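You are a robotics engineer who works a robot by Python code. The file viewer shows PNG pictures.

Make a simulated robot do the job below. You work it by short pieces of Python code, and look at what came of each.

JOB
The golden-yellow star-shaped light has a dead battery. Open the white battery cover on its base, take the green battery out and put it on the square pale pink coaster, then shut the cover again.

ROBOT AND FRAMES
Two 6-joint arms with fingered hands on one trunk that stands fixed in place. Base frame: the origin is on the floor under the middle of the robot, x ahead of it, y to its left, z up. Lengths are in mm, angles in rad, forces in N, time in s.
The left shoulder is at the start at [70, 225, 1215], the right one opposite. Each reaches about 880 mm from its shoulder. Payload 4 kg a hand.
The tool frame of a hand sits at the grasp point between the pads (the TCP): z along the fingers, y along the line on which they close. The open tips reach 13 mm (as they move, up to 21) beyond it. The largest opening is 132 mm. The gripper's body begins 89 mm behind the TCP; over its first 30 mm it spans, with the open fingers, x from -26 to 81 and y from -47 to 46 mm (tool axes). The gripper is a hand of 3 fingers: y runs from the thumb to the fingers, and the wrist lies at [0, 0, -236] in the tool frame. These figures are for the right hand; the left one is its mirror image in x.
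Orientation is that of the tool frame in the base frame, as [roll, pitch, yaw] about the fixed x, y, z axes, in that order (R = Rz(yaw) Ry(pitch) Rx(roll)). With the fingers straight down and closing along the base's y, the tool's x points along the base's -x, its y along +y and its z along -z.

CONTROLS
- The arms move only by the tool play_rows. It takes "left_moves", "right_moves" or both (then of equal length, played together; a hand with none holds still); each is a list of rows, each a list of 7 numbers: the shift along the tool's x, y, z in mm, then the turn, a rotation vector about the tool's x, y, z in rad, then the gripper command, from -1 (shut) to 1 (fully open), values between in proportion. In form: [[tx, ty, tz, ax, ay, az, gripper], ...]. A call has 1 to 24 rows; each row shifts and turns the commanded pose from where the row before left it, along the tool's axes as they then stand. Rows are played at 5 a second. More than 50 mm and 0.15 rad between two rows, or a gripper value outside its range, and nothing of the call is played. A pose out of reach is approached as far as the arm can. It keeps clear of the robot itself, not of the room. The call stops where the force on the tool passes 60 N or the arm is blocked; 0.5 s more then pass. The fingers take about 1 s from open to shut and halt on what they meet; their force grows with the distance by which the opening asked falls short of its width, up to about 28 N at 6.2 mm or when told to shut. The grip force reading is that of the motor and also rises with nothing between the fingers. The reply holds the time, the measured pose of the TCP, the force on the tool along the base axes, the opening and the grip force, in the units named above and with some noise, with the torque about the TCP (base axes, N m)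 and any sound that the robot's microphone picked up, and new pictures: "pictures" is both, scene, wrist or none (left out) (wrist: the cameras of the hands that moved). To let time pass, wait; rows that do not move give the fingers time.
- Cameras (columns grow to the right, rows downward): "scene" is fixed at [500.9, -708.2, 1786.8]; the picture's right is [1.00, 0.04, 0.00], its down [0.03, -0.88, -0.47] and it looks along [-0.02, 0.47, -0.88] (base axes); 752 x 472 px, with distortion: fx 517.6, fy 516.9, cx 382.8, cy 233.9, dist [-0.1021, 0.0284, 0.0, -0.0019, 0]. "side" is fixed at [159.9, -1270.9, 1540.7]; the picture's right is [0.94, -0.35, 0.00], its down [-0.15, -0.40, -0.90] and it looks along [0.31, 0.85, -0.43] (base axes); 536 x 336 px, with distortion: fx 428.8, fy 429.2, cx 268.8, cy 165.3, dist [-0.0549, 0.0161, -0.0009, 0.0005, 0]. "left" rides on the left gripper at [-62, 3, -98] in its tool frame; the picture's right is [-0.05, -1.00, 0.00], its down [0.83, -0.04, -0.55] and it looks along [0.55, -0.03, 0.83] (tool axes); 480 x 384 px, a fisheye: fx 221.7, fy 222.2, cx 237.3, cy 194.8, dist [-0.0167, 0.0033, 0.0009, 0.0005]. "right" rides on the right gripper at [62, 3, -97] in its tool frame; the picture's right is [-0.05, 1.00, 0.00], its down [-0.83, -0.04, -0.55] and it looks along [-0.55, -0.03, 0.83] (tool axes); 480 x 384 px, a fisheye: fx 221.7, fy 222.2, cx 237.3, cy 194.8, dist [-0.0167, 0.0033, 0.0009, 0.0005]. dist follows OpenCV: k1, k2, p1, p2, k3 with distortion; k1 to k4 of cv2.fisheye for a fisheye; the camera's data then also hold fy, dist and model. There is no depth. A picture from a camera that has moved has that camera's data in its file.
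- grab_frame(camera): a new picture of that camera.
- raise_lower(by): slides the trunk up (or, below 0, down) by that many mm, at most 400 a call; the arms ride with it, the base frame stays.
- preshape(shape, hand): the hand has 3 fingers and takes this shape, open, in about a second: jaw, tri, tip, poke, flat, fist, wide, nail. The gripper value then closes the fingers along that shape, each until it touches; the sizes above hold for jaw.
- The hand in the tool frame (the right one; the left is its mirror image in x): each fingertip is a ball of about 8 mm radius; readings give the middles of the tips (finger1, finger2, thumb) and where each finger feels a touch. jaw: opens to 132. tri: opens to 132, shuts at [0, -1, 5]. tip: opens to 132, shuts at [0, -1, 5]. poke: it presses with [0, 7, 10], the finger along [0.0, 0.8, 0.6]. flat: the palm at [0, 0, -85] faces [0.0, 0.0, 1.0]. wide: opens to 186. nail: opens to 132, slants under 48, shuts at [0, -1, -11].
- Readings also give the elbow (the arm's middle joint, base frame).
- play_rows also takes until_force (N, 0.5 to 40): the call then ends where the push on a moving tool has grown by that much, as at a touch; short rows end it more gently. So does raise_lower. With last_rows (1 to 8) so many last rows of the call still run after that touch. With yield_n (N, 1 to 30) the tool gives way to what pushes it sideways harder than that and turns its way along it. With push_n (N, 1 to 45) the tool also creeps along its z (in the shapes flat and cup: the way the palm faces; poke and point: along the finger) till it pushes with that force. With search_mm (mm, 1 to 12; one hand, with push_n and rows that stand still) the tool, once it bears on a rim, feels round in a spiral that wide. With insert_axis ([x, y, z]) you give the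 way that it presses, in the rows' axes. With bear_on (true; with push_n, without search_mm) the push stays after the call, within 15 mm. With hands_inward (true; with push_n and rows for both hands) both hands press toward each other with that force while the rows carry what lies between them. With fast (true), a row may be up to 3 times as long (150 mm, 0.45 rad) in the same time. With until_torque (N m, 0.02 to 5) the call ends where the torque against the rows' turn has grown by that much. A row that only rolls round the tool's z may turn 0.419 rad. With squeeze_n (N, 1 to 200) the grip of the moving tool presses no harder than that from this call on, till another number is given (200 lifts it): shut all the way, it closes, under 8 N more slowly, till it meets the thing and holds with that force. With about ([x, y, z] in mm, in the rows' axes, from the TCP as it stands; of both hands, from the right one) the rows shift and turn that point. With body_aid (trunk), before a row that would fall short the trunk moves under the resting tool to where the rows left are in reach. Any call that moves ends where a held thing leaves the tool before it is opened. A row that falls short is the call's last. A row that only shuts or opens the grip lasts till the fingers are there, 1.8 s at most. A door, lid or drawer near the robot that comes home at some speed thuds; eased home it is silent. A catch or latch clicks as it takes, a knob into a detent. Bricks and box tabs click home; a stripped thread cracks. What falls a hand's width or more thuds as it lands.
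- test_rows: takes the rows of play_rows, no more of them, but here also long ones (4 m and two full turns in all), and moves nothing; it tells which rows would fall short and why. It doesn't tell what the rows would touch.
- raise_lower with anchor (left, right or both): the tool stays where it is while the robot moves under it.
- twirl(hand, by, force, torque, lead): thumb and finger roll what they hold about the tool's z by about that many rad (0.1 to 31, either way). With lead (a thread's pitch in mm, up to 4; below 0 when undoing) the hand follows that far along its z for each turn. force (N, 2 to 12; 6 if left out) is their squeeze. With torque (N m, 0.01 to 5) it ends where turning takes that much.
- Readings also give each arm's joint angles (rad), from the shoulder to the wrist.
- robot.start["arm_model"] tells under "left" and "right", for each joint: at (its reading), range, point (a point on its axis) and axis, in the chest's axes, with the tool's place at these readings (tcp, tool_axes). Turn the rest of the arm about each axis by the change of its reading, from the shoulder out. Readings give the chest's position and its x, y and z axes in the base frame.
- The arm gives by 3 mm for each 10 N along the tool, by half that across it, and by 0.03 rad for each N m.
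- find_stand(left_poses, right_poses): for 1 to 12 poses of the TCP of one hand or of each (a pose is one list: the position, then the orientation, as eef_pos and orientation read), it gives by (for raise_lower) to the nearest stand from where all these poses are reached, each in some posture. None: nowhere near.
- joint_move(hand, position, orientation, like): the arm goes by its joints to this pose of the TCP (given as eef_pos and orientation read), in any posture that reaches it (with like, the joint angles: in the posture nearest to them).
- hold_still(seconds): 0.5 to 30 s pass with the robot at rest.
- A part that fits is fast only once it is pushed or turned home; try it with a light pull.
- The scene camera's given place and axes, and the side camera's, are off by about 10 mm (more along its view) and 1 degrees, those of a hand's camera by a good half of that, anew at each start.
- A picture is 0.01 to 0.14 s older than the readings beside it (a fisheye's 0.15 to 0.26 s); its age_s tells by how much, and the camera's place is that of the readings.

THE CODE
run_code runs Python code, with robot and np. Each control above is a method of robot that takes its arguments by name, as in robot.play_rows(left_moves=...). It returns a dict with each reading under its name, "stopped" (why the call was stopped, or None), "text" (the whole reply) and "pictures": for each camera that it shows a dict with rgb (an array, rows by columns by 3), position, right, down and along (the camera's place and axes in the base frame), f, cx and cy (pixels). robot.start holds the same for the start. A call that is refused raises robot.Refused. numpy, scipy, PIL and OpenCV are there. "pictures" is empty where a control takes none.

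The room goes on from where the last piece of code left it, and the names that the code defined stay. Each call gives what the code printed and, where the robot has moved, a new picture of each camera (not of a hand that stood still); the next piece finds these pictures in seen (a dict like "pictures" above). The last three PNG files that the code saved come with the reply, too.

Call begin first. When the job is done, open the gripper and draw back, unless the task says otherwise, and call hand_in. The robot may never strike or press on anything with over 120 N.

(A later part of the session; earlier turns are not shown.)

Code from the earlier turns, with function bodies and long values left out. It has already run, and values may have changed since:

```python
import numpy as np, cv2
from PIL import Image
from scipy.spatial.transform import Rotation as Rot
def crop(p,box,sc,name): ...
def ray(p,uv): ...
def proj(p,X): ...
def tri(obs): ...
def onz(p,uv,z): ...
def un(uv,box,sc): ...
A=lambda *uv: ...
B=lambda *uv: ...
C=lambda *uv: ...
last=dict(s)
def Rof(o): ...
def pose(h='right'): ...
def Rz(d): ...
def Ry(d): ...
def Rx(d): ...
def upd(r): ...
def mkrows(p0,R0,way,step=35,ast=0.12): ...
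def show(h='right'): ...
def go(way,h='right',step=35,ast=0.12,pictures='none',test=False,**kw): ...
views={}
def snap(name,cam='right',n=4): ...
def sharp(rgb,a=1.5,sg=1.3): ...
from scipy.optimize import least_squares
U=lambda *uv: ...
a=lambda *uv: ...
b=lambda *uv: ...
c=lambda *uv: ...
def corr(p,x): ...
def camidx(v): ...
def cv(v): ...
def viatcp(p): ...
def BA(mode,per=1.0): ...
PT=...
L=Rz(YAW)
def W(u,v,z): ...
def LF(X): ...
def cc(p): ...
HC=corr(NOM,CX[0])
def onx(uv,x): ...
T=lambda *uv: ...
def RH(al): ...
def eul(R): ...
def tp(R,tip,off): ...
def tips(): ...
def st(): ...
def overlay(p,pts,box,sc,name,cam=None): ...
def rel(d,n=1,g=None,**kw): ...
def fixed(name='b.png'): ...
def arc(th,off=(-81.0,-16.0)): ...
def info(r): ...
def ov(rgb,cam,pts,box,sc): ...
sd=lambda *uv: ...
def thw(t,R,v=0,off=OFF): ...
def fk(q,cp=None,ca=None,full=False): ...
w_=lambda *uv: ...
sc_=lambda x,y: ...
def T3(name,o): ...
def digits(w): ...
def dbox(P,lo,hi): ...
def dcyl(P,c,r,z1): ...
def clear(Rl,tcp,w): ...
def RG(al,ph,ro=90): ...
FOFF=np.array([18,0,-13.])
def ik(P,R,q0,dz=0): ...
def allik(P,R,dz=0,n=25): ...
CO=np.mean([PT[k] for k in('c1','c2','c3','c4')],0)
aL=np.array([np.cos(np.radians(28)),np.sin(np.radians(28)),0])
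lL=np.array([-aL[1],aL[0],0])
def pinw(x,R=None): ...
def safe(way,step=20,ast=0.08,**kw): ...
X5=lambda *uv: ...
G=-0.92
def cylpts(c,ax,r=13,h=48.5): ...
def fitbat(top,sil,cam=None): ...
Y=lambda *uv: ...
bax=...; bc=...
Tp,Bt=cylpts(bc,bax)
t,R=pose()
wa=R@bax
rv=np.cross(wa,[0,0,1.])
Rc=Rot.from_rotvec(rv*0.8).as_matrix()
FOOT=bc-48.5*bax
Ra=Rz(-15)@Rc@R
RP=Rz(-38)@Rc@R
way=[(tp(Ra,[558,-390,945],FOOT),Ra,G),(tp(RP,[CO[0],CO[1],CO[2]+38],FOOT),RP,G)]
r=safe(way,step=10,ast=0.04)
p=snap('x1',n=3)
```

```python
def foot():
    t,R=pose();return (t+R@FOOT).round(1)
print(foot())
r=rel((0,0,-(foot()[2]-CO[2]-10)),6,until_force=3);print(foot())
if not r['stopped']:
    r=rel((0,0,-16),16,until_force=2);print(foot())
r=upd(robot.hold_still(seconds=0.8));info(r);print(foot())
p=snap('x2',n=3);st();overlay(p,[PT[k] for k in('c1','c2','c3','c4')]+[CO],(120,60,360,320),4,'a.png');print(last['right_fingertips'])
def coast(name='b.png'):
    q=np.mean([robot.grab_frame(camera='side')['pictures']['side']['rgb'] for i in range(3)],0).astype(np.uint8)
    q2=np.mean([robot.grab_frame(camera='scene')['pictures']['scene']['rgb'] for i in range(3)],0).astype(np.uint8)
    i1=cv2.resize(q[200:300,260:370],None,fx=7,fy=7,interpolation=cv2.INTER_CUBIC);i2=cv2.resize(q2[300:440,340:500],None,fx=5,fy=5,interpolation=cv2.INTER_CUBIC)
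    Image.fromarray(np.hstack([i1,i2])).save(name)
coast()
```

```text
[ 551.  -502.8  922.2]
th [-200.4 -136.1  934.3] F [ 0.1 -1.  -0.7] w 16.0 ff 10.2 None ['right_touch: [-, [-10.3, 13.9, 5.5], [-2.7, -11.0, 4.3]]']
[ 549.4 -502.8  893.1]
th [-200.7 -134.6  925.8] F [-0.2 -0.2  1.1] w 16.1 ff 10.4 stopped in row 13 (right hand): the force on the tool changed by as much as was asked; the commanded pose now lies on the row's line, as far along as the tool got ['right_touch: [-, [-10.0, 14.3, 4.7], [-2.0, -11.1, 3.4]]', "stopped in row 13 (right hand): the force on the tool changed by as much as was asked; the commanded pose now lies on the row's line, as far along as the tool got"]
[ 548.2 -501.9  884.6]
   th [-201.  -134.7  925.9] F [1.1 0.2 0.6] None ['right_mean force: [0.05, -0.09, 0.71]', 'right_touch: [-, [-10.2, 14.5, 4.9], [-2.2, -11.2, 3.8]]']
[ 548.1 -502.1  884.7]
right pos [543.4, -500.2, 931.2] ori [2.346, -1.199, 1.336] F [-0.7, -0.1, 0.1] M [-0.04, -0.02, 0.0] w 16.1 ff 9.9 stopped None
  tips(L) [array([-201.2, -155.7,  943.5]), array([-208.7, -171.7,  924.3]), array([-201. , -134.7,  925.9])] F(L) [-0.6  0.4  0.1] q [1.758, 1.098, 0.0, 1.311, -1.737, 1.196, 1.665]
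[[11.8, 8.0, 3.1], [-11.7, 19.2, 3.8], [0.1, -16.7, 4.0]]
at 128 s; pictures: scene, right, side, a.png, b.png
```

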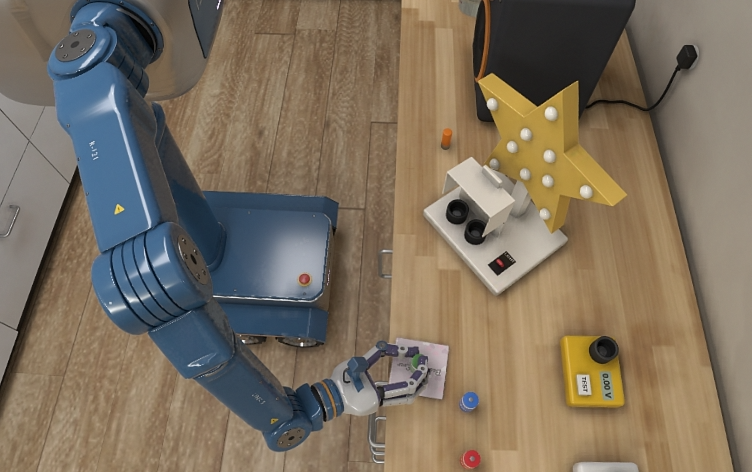

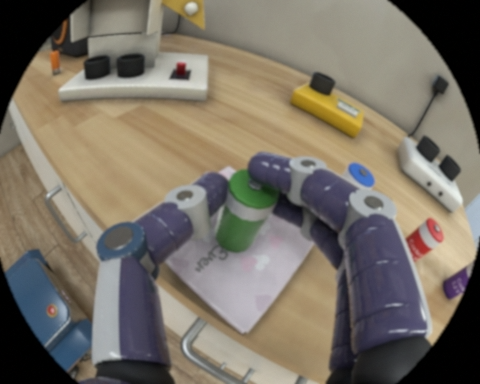

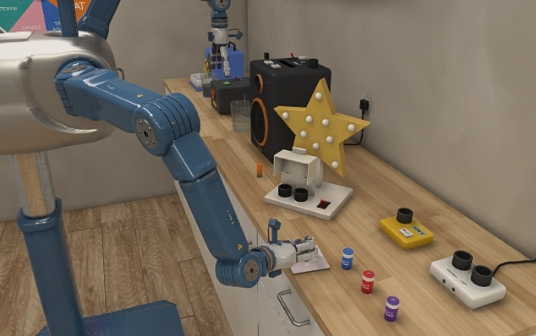

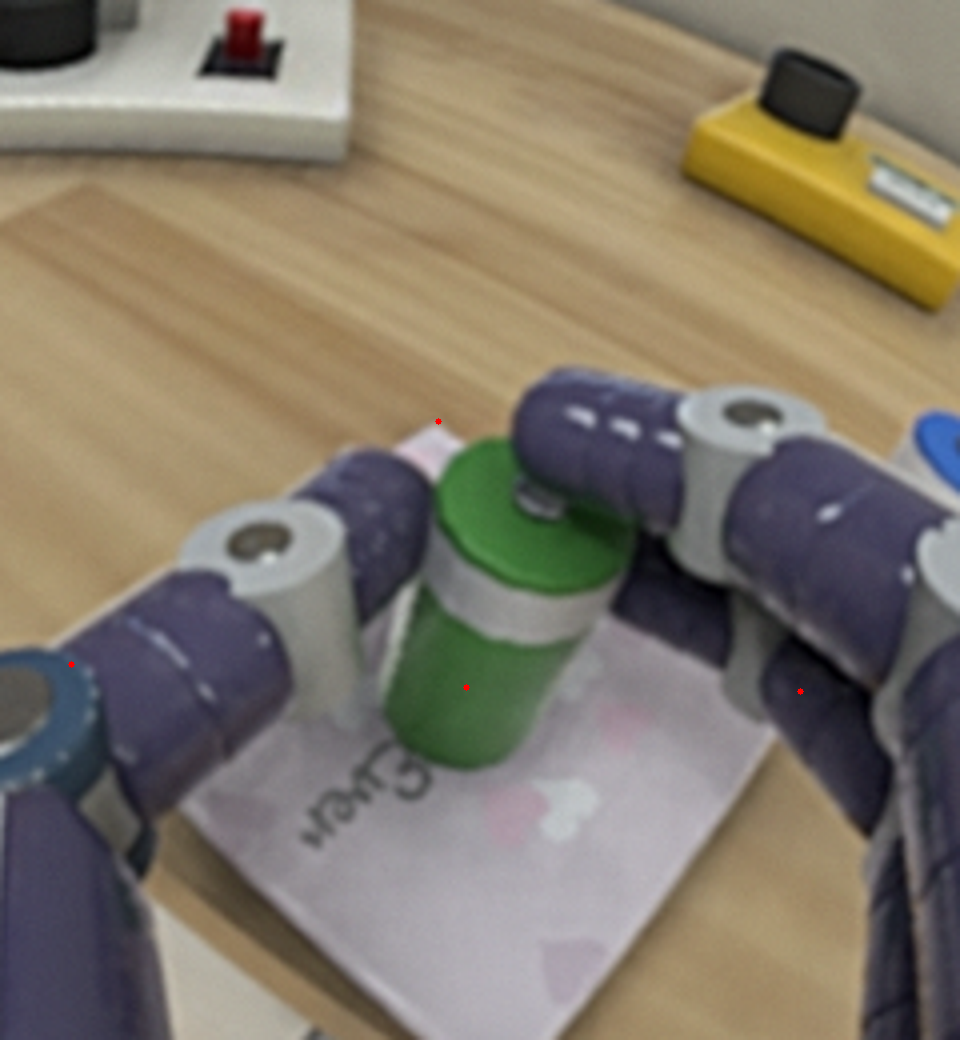

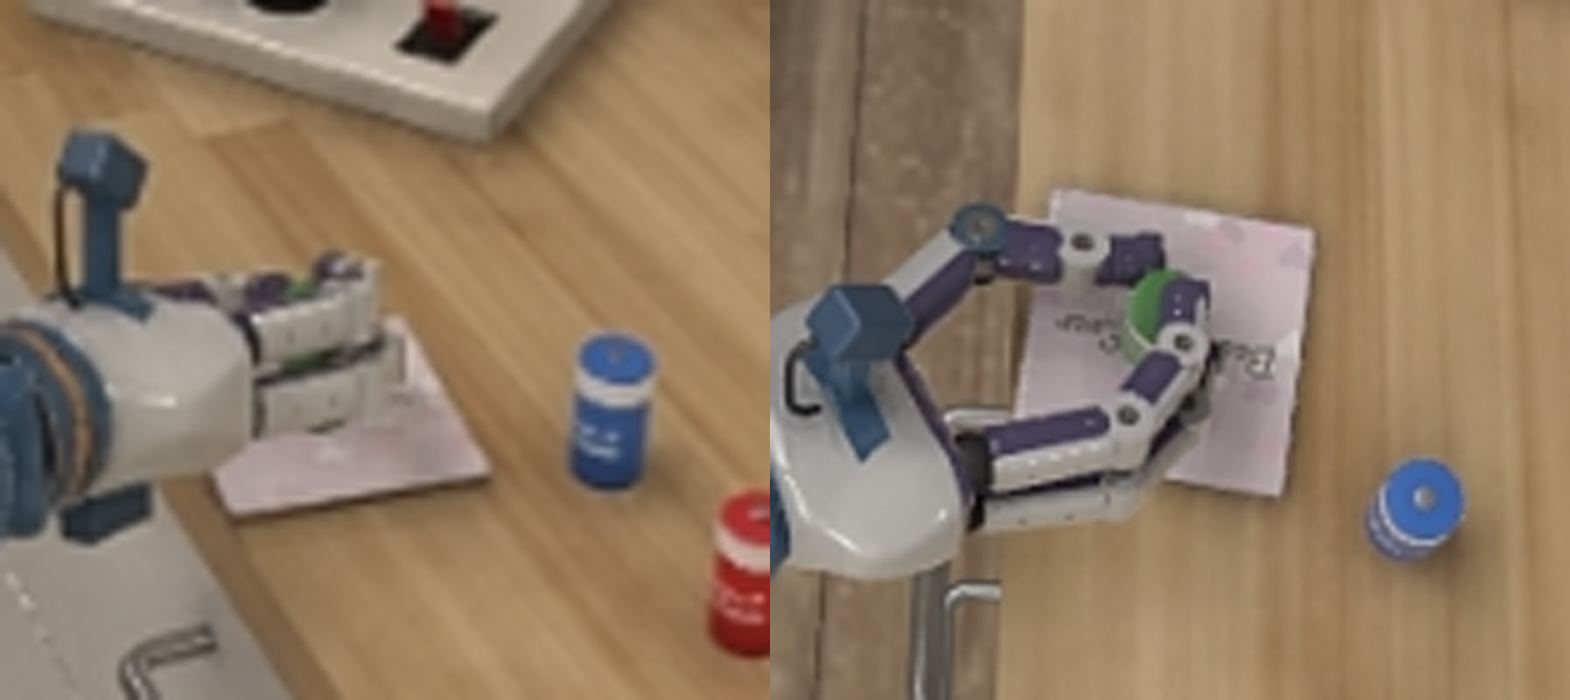

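```python
r=upd(robot.play_rows(right_moves=[[0,0,0,0,0,0,g] for g in(-0.75,-0.68,-0.61,-0.54,-0.47,-0.4,-0.3,-0.2,-0.1,-0.1)],pictures='none'));info(r)
G=-0.1
p=snap('x3',n=3);st();overlay(p,[],(120,60,360,320),4,'a.png');coast()
```

```text
th [-199.3 -114.6  919.5] F [-0.   1.1  0.1] None ['right_mean force: [0.1, -0.02, 0.06]']
right pos [543.5, -500.2, 931.1] ori [2.348, -1.197, 1.336] F [0.0, 0.1, 0.0] M [0.01, 0.01, -0.03] w 58.6 ff 0.0 stopped None
  tips(L) [array([-201.9, -183.7,  951. ]), array([-209.7, -188.9,  929.2]), array([-199.3, -114.6,  919.5])] F(L) [0.1 0.1 0. ] q [1.758, 1.096, 0.0, 1.311, -1.737, 1.196, 1.667]
at 133 s; pictures: scene, right, side, a.png, b.png
```

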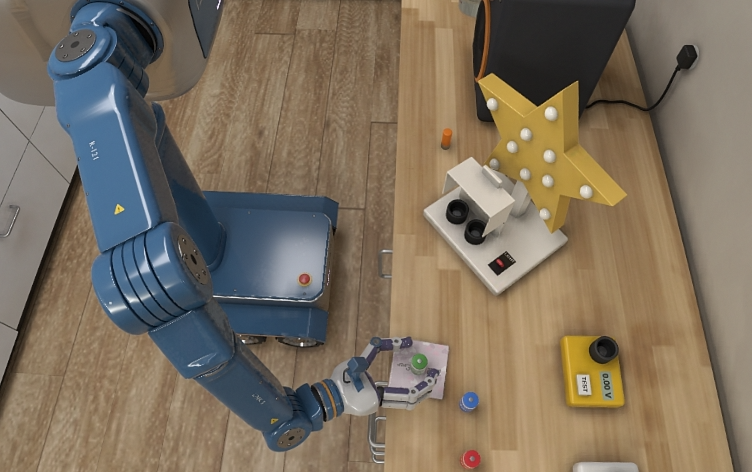

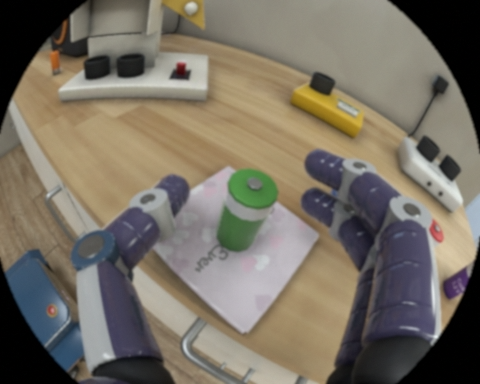

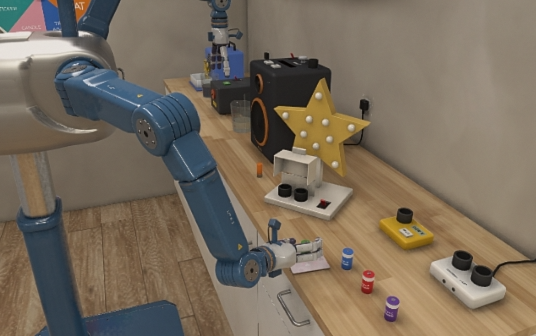

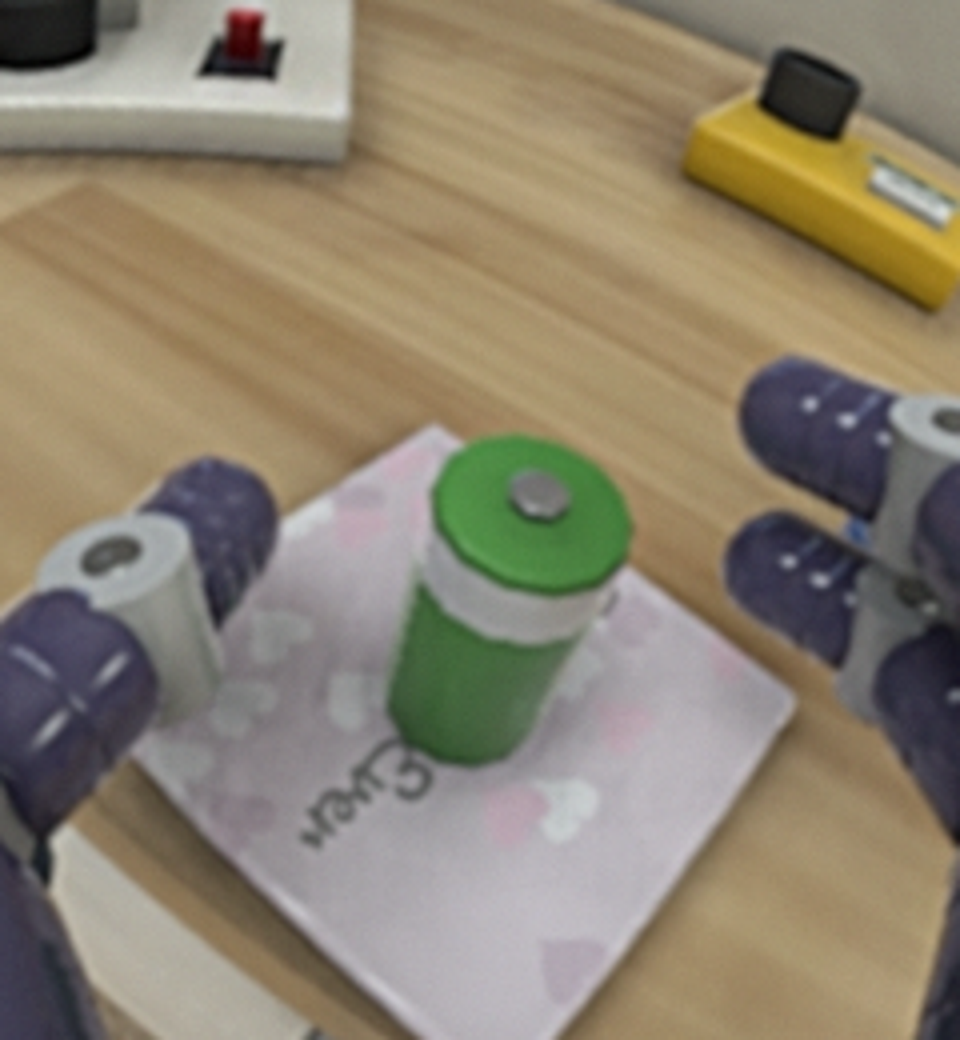

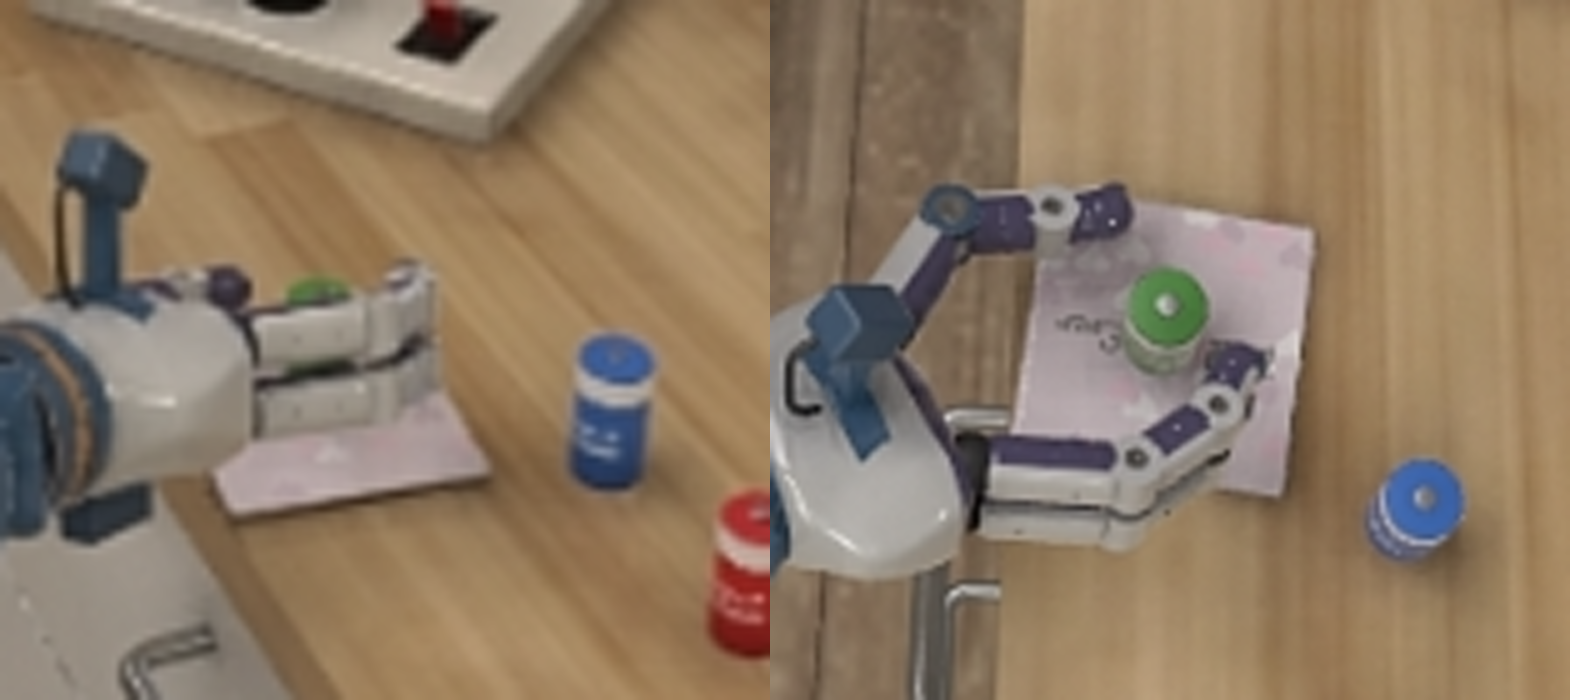

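```python
r=rel((0,0,130),10,until_force=4);st()
G=0.0
r=rel((0,0,0),2);TH=np.array(last['right_fingertips'][2]);print(TH)
HU,HZ=73.5,961.0
WO=(-78.5,-42)
for al,ph in((45,15),(45,25),(40,10)):
    RC=RG(al,ph,85);q=np.array(last['right_joint angles']);print(al,ph)
    for P in [W(-60,-30,1085),W(36,5,1075)]+[W(arc(t,WO)[0],5,arc(t,WO)[1]) for t in(94,70,50,28)]+[W(-20,5,1030),W(10,5,970)]:
        q,e=ik(tp(RC,P,TH),RC,q);print('  ',q.round(2),round(e,3))
```

```text
th [-189.8 -121.5 1000.5] F [0.1 0.2 0.1] w 58.7 ff 0.1 None ["right hand out of reach, approached as far as the arm can: row 7 (row 7: the arm can't take that pose from this posture; short by 6.0 mm and 0.0 rad)"]
right pos [555.8, -499.2, 1011.7] ori [2.292, -1.226, 1.415] F [0.0, 0.2, 0.1] M [0.03, 0.0, -0.01] w 58.7 ff 0.1 stopped None
  tips(L) [array([-191.6, -190.8, 1031.6]), array([-198.1, -197.1, 1009.1]), array([-189.8, -121.5, 1000.5])] F(L) [0.1 0.2 0.1] q [2.431, 1.541, 0.0, 1.443, -2.534, 0.789, 2.07]
th [-188.1 -117.2  999.6] F [ 0.5 -0.7 -0.4] w 65.6 ff 0.0 None ['right_mean force: [0.05, 0.34, -0.28]', 'right hand out of reach, approached as far as the arm can: row 2 (row 2: the arm is stretched; short by 11.0 mm and 0.0 rad)']
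[ -0.3 -42.    4.8]
45 15
   [ 2.49  0.79  0.    1.57 -2.86  0.72  2.89] 0.0
   [ 2.33  0.45  0.    1.51 -2.39  0.69  2.72] 0.0
   [ 2.25  0.45  0.    1.5  -2.3   0.68  2.62] 0.0
   [ 2.25  0.53  0.    1.56 -2.33  0.64  2.55] 0.0
   [ 2.21  0.57  0.    1.57 -2.3   0.62  2.46] 0.0
   [ 2.12  0.57  0.    1.55 -2.21  0.63  2.35] 0.0
   [ 2.33  0.63  0.    1.63 -2.47  0.61  2.6 ] 0.0
   [ 2.11  0.5   0.    1.5  -2.17  0.65  2.39] 0.0
45 25
   [ 2.38  0.7   0.    1.42 -2.77  0.93  2.74] 0.0
   [ 2.24  0.42  0.    1.35 -2.44  0.89  2.68] 0.0
   [ 2.17  0.41  0.    1.34 -2.38  0.87  2.61] 0.0
   [ 2.17  0.49  0.    1.41 -2.41  0.83  2.54] 0.0
   [ 2.13  0.52  0.    1.42 -2.39  0.81  2.47] 0.0
   [ 2.05  0.52  0.    1.4  -2.33  0.81  2.39] 0.0
   [ 2.24  0.57  0.    1.48 -2.51  0.81  2.56] 0.0
   [ 2.03  0.46  0.    1.34 -2.29  0.83  2.43] 0.0
40 10
   [ 2.54  0.89  0.    1.65 -2.83  0.62  2.87] 0.0
   [ 2.35  0.51  0.    1.61 -2.21  0.61  2.57] 0.0
   [ 2.27  0.5   0.    1.59 -2.11  0.62  2.45] 0.0
   [ 2.26  0.6   0.    1.64 -2.14  0.59  2.37] 0.0
   [ 2.22  0.64  0.    1.64 -2.11  0.58  2.28] 0.0
   [ 2.12  0.63  0.    1.61 -2.01  0.61  2.17] 0.0
   [ 2.35  0.71  0.    1.7  -2.31  0.54  2.45] 0.0
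   [ 2.11  0.55  0.    1.57 -1.96  0.63  2.2 ] 0.0
at 138 s; pictures: scene, right, side
```

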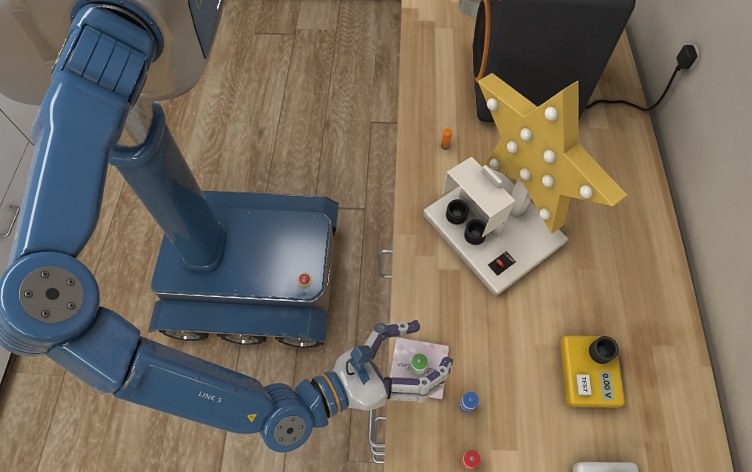

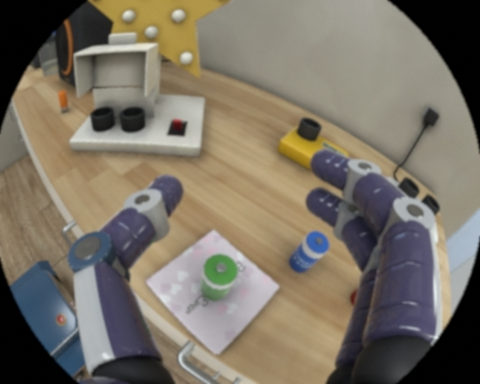

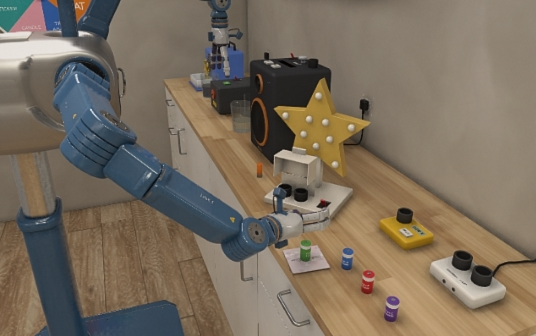

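```python
RC=RG(42,20,85)
Pc=tp(RC,W(-35,-10,1080),TH)
q0=np.array(last['right_joint angles']);q1_,e=ik(Pc,RC,q0);print(q1_.round(2),e)
ok=e<1e-3;zmin=2000;umax=-999
for f in np.linspace(0,1,9):
    P,RR,pts=fk(q0+(q1_-q0)*f,full=True);P=P+FOFF;tz=[LF(P+RR@np.array(x)) for x in last['right_fingertips']]
    zmin=min(zmin,min(x[2] for x in tz));umax=max(umax,max(x[0] for x in tz));print('   ',LF(P),(L.T@RR[:,2]).round(2),'elbow',pts[3].round())
print(zmin,umax)
if ok and zmin>985 and umax<15:
    r=upd(robot.joint_move(hand='right',position=Pc.tolist(),orientation=eul(RC),like=q1_.tolist()));st()
```

```text
[ 2.4   0.69  0.    1.54 -2.64  0.78  2.7 ] 4.359224943455458e-11
    [-197.3 -156.5 1009.2] [ 0.97 -0.15 -0.21] elbow [ 102. -547. 1274.]
    [-172.7 -151.2 1026.9] [ 0.96 -0.08 -0.26] elbow [ 124. -544. 1299.]
    [-148.2 -143.2 1042.4] [ 0.95 -0.02 -0.31] elbow [ 146. -537. 1324.]
    [-124.2 -132.5 1055.5] [ 0.93  0.04 -0.37] elbow [ 168. -527. 1348.]
    [-101.  -119.5 1066.3] [ 0.9   0.1  -0.43] elbow [ 189. -514. 1371.]
    [ -78.9 -104.4 1074.8] [ 0.86  0.15 -0.49] elbow [ 209. -497. 1393.]
    [ -58.1  -87.5 1080.9] [ 0.81  0.19 -0.55] elbow [ 227. -478. 1413.]
    [ -38.9  -69.1 1084.6] [ 0.76  0.23 -0.61] elbow [ 245. -456. 1431.]
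    [ -21.6  -49.6 1086.2] [ 0.7   0.25 -0.67] elbow [ 261. -431. 1448.]
996.8 4.5
right pos [620.2, -304.4, 1086.2] ori [3.045, -0.841, 1.172] F [0.3, -0.4, 0.4] M [-0.05, -0.02, -0.01] w 65.5 ff 0.0 stopped None
  tips(L) [array([   3.6,  -81.8, 1094.5]), array([ -10.2,  -88.7, 1076.1]), array([ -35.8,   -9. , 1080.1])] F(L) [-0.  -0.5  0.4] q [2.409, 0.707, 0.0, 1.559, -2.625, 0.764, 2.665]
at 140 s; pictures: scene, right, side
```

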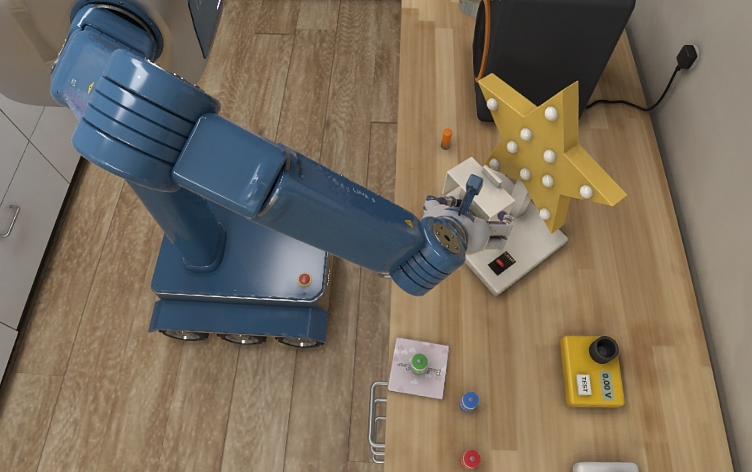

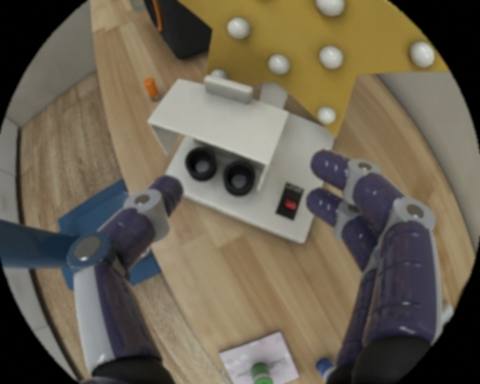

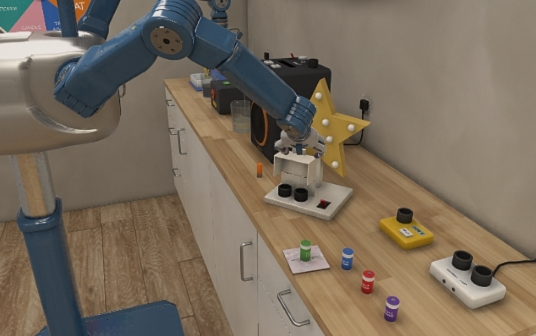

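```python
r=safe([(tp(RC,W(38,0,1062),TH),RC,G),(tp(RC,W(38,0,1046),TH),RC,G)],step=10);info(r)
for ths in ((94,90,86),(81,76,71),(66,61)):
    r=safe([thw(t,RC,0,WO) for t in ths],step=3,until_force=3);info(r)
    if r['stopped']:break
p=snap('y1');st();overlay(p,[],(60,30,400,330),3.3,'a.png');_=fixed()
```

```text
right pos [674.4, -251.5, 1053.2] ori [3.046, -0.83, 1.176] F [0.3, 0.1, 0.6] M [0.02, 0.0, 0.06] w 65.5 ff 0.0 stopped None
   th [  39.5   -3.1 1047. ] F [ 0.3 -0.1  0.6] None []
right pos [659.1, -258.2, 1040.9] ori [3.046, -0.833, 1.169] F [0.0, 0.4, 0.1] M [0.01, 0.0, -0.02] w 65.5 ff 0.0 stopped None
   th [  23.7    1.7 1034.8] F [0.3 0.3 0.1] None ['right_touch: [-, -, [-4.9, -47.8, 13.8]]']
right pos [650.2, -268.8, 1027.5] ori [3.048, -0.833, 1.17] F [-0.9, -0.1, 0.1] M [-0.03, -0.03, 0.0] w 66.2 ff 0.0 stopped None
   th [   9.6   -0.1 1021.9] F [-0.8  0.5  0.1] None []
right pos [641.3, -274.4, 1016.7] ori [3.047, -0.835, 1.174] F [0.5, -0.7, 0.8] M [0.05, -0.01, -0.01] w 65.4 ff 0.1 stopped None
   th [  -1.9    0.6 1011.1] F [-0.1 -0.9  0.8] None []
right pos [641.3, -274.2, 1016.6] ori [3.047, -0.835, 1.174] F [-0.8, -0.3, -0.2] M [-0.02, 0.0, 0.01] w 65.4 ff 0.0 stopped None
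  tips(L) [array([  39.3,  -72. , 1024.8]), array([  25.4,  -78.9, 1006.4]), array([  -1.7,    0.8, 1011. ])] F(L) [-0.8  0.3 -0.2] q [2.175, 0.562, 0.0, 1.484, -2.3, 0.759, 2.419]
at 150 s; pictures: scene, right, side, a.png, b.png
```

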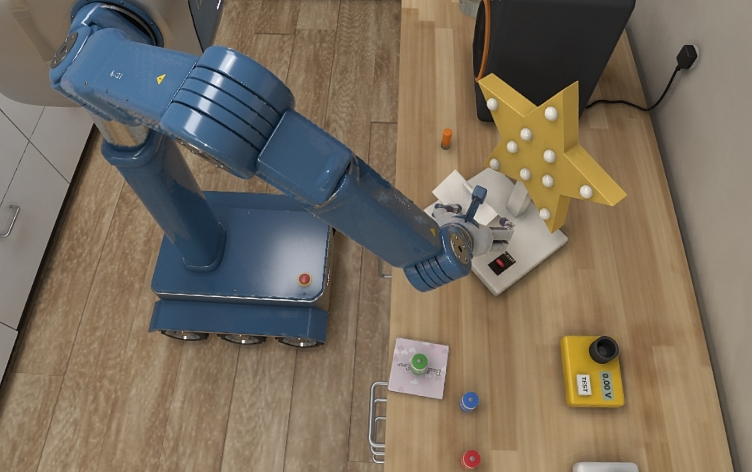

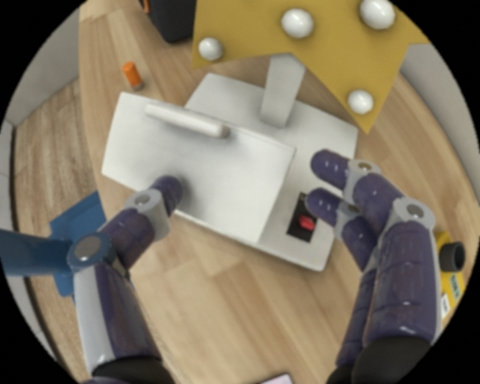

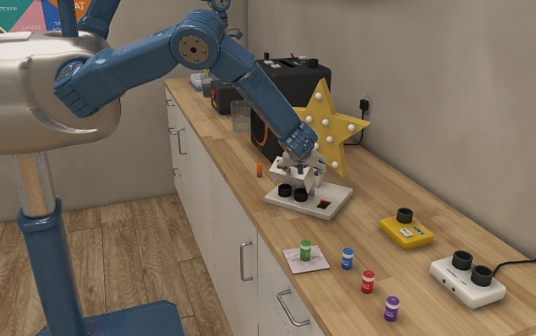

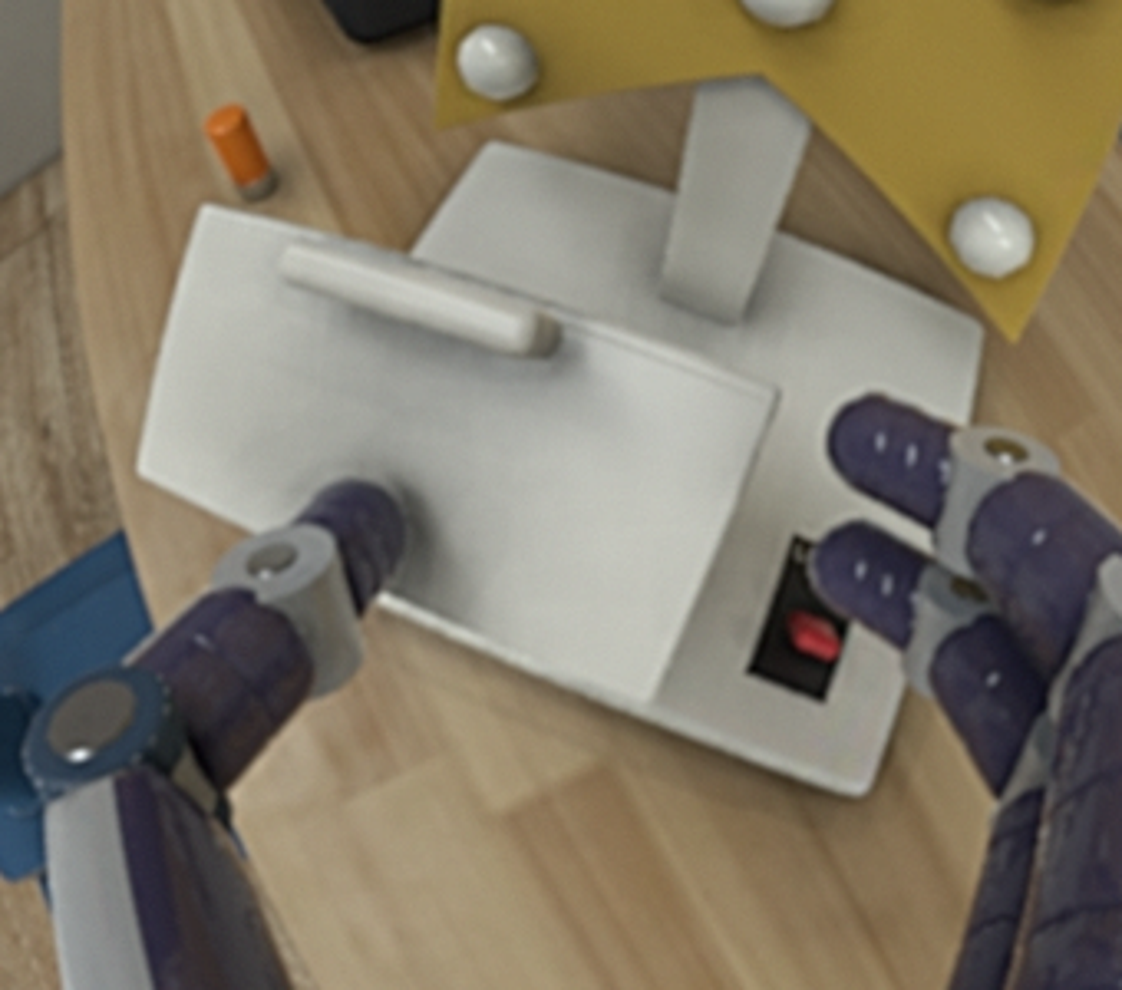

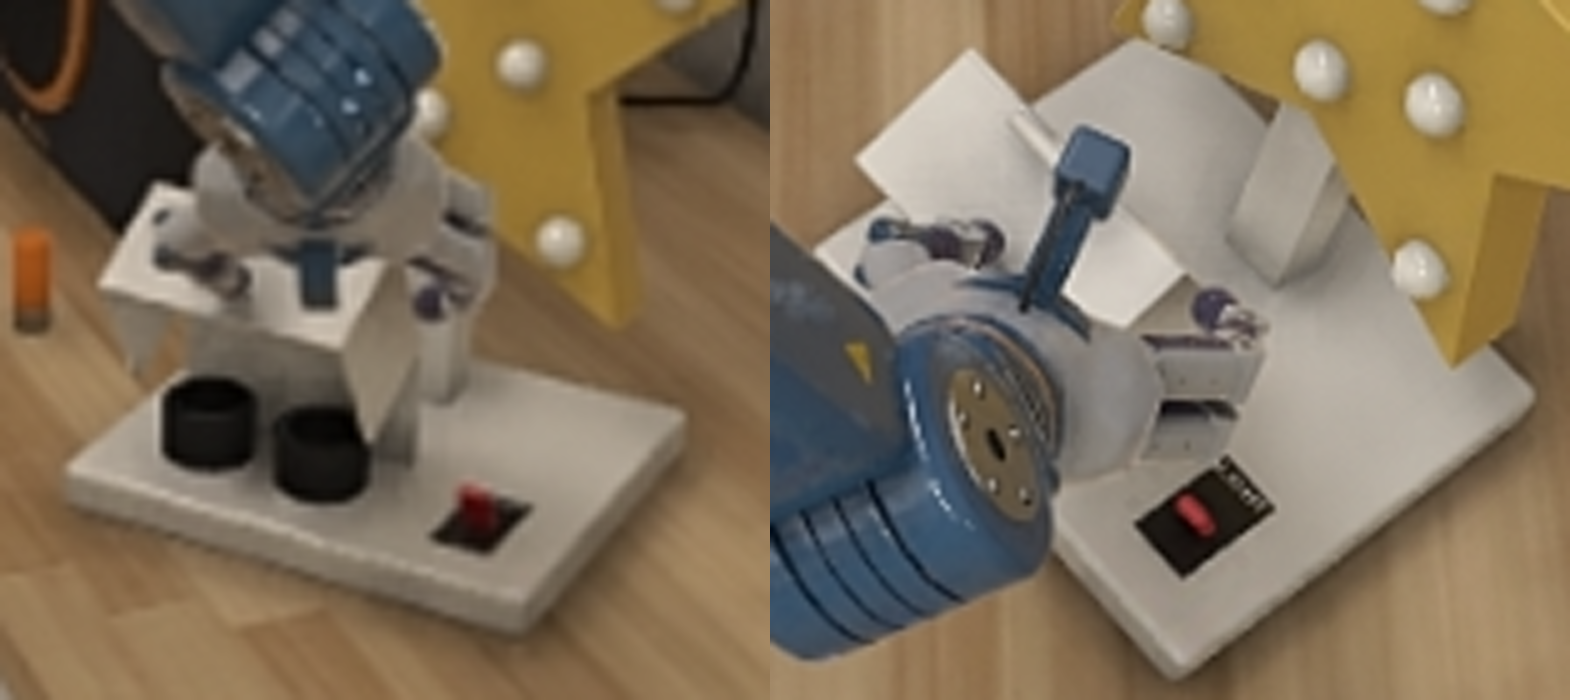

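```python
for ths in ((55,50,45),(40,35),(30,25)):
    r=safe([thw(t,RC,0,WO) for t in ths],step=3,until_force=3);info(r)
    if r['stopped']:break
r=safe([(tp(RC,W(-42,0,968),TH),RC,G),(tp(RC,W(-42,0,1025),TH),RC,G)],step=10);info(r)
p=snap('y2');st()
def hoodpts(th):
    return [W(arc(th,o)[0],v+2.7,arc(th,o)[1]) for o,v in(((-70.5,0),56.4),((-70.5,0),-56.4),((-70.5,-55),56.4),((-70.5,-55),-56.4),((0,1),56.4),((0,1),-56.4),((-87,-2),21),((-87,-2),-21))]
overlay(p,hoodpts(25),(60,30,400,330),3.3,'a.png');_=fixed()
```

```text
right pos [630.5, -282.6, 992.8] ori [3.043, -0.829, 1.172] F [0.2, -0.5, -0.1] M [0.02, 0.03, -0.03] w 65.4 ff 0.1 stopped None
   th [-15.2   1.3 987. ] F [-0.2 -0.5 -0.1] None []
right pos [631.1, -284.8, 980.2] ori [3.046, -0.831, 1.179] F [0.0, -0.2, -0.5] M [0.03, -0.02, 0.01] w 65.5 ff 0.0 stopped None
   th [-16.5  -0.9 974.5] F [-0.1 -0.2 -0.5] None ['right_touch: [-, -, [0.4, -40.1, 11.3]]']
right pos [630.2, -284.2, 956.4] ori [3.049, -0.834, 1.167] F [-0.5, 0.1, 1.2] M [0.0, 0.01, 0.03] w 65.1 ff 0.1 stopped None
   th [-16.5   0.3 950.8] F [-0.3  0.4  1.2] None []
right pos [611.9, -301.7, 1033.5] ori [3.032, -0.84, 1.184] F [0.3, 0.3, -1.2] M [-0.03, -0.01, -0.04] w 65.1 ff 0.0 stopped None
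   th [ -41.8   -1.6 1027.5] F [ 0.4  0.  -1.2] None []
right pos [612.0, -301.5, 1033.0] ori [3.032, -0.84, 1.184] F [-0.1, 0.1, 0.3] M [0.01, -0.02, -0.01] w 65.1 ff 0.1 stopped None
  tips(L) [array([  -0.8,  -74.2, 1041.6]), array([ -14.5,  -81.3, 1023.2]), array([ -41.6,   -1.5, 1027. ])] F(L) [-0.   0.1  0.3] q [2.295, 0.712, 0.0, 1.58, -2.492, 0.716, 2.475]
at 158 s; pictures: scene, right, side, a.png, b.png
```

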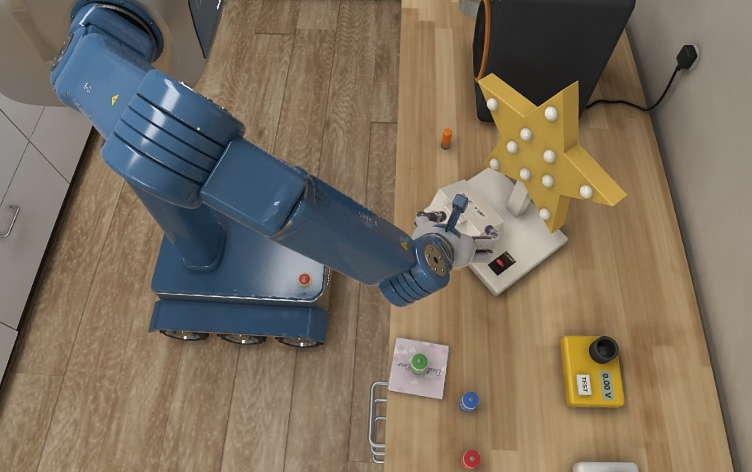

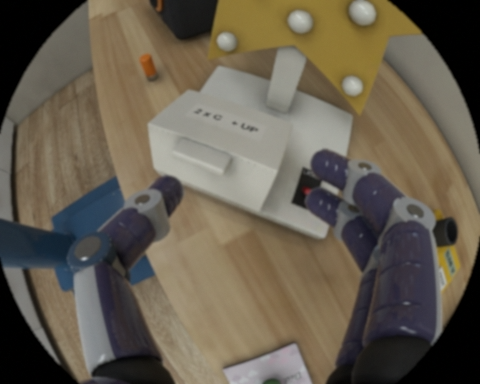

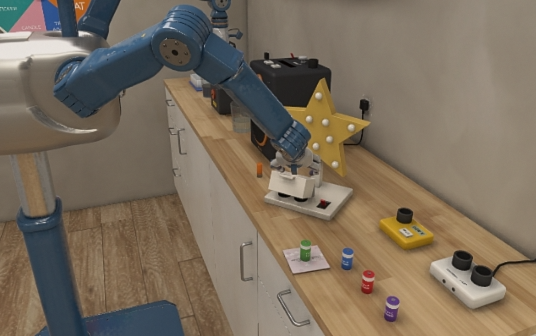

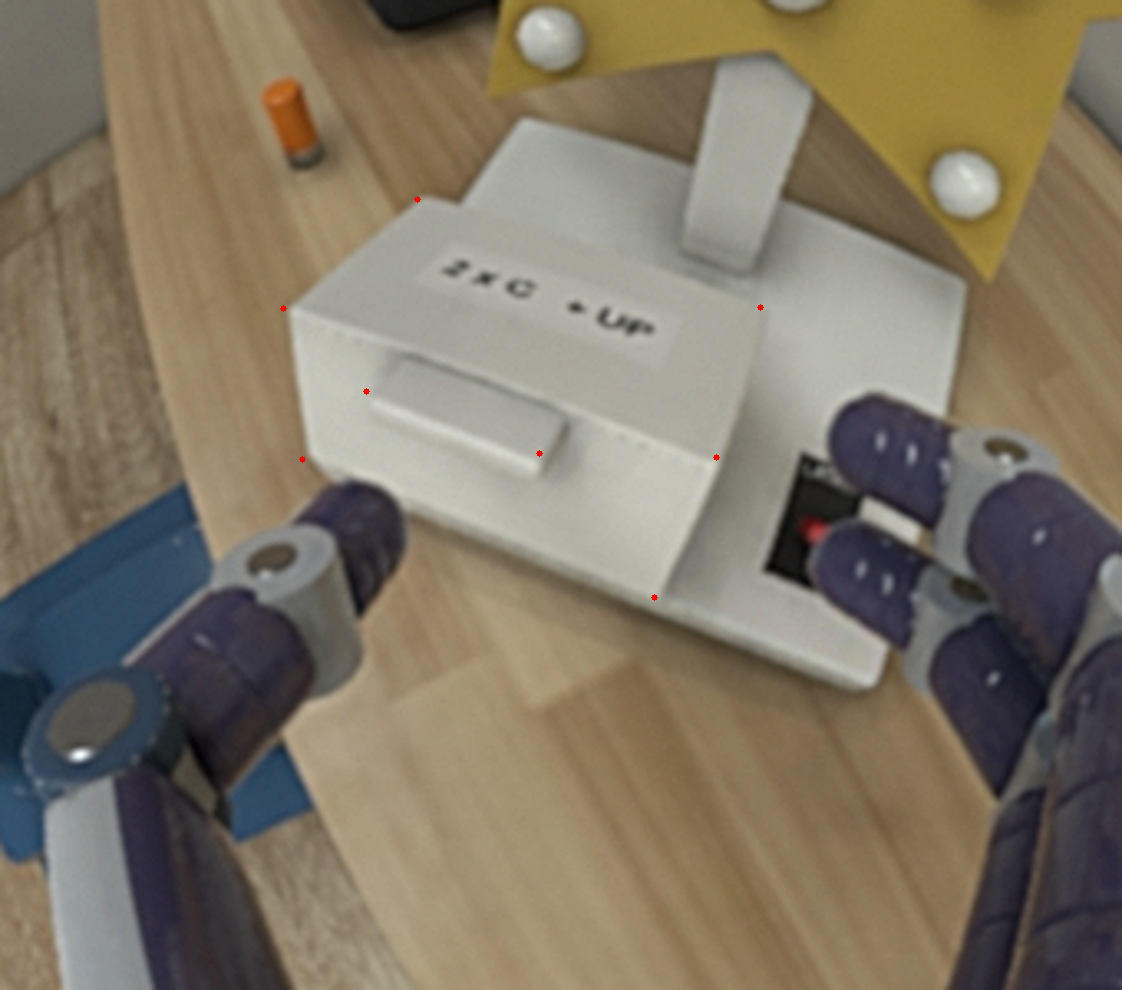

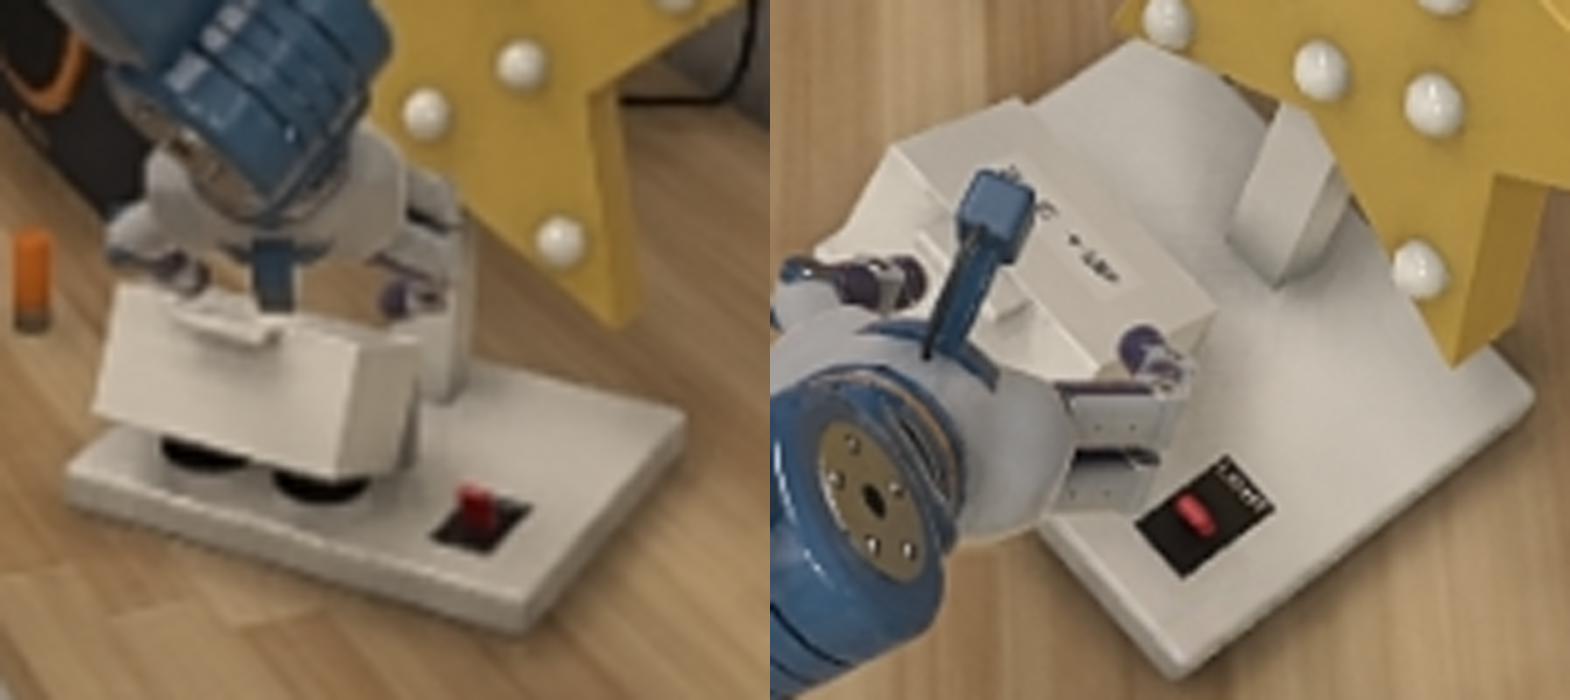

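```python
TO=(-62,8.5)
r=safe([(tp(RC,W(21,0,1025),TH),RC,G),(tp(RC,W(21,0,1003),TH),RC,G)],step=10);info(r)
for ths in ((24,19,14),(9,4)):
    r=safe([thw(t,RC,0,TO) for t in ths],step=3,until_force=3);info(r)
    if r['stopped']:break
if not r['stopped']:
    r=rel((0,0,-10),10,until_force=4)
r=upd(robot.hold_still(seconds=0.8));info(r)
p=snap('y3');st();overlay(p,hoodpts(0),(60,30,400,330),3.3,'a.png');_=fixed()
```

```text
right pos [657.6, -261.0, 1009.9] ori [3.048, -0.827, 1.17] F [-0.3, 0.0, -0.5] M [0.0, -0.01, 0.01] w 65.1 ff 0.1 stopped None
   th [  19.3    0.5 1004.3] F [-0.2  0.2 -0.5] None []
right pos [652.2, -264.0, 991.6] ori [3.049, -0.832, 1.171] F [0.3, 0.5, -0.7] M [-0.01, -0.02, -0.01] w 65.1 ff 0.0 stopped None
   th [ 13.2   1.7 986. ] F [ 0.6  0.2 -0.7] None []
right pos [651.6, -266.7, 978.4] ori [3.046, -0.837, 1.171] F [0.6, -0.4, -0.5] M [0.04, -0.02, -0.02] w 65.1 ff 0.1 stopped None
   th [ 11.1   0.  972.8] F [ 0.2 -0.7 -0.5] None ['heard: thud']
th [ 11.    1.5 973.3] F [0.5 0.8 0.3] w 65.9 ff 0.1 stopped in row 4 (right hand): the force on the tool changed by as much as was asked; the commanded pose now lies on the row's line, as far along as the tool got ['right_touch: [-, -, [-4.6, -47.5, 13.8]]', "stopped in row 4 (right hand): the force on the tool changed by as much as was asked; the commanded pose now lies on the row's line, as far along as the tool got"]
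   th [ 10.    1.2 973.1] F [ 0.3 -0.1  0.4] None ['right_mean force: [-0.19, 0.21, 1.08]', 'right_touch: [-, -, [-4.5, -47.1, 14.1]]']
right pos [650.7, -267.1, 977.8] ori [3.047, -0.837, 1.171] F [-0.1, 0.9, 1.1] M [0.03, 0.08, 0.01] w 65.7 ff 0.1 stopped None
  tips(L) [array([ 50.9, -72.6, 986. ]), array([ 37.1, -79.5, 967.6]), array([ 10.7,   0.2, 972.4])] F(L) [0.5 0.8 1.1] q [2.044, 0.499, 0.0, 1.403, -2.161, 0.785, 2.33]
at 167 s; pictures: scene, right, side, a.png, b.png
```

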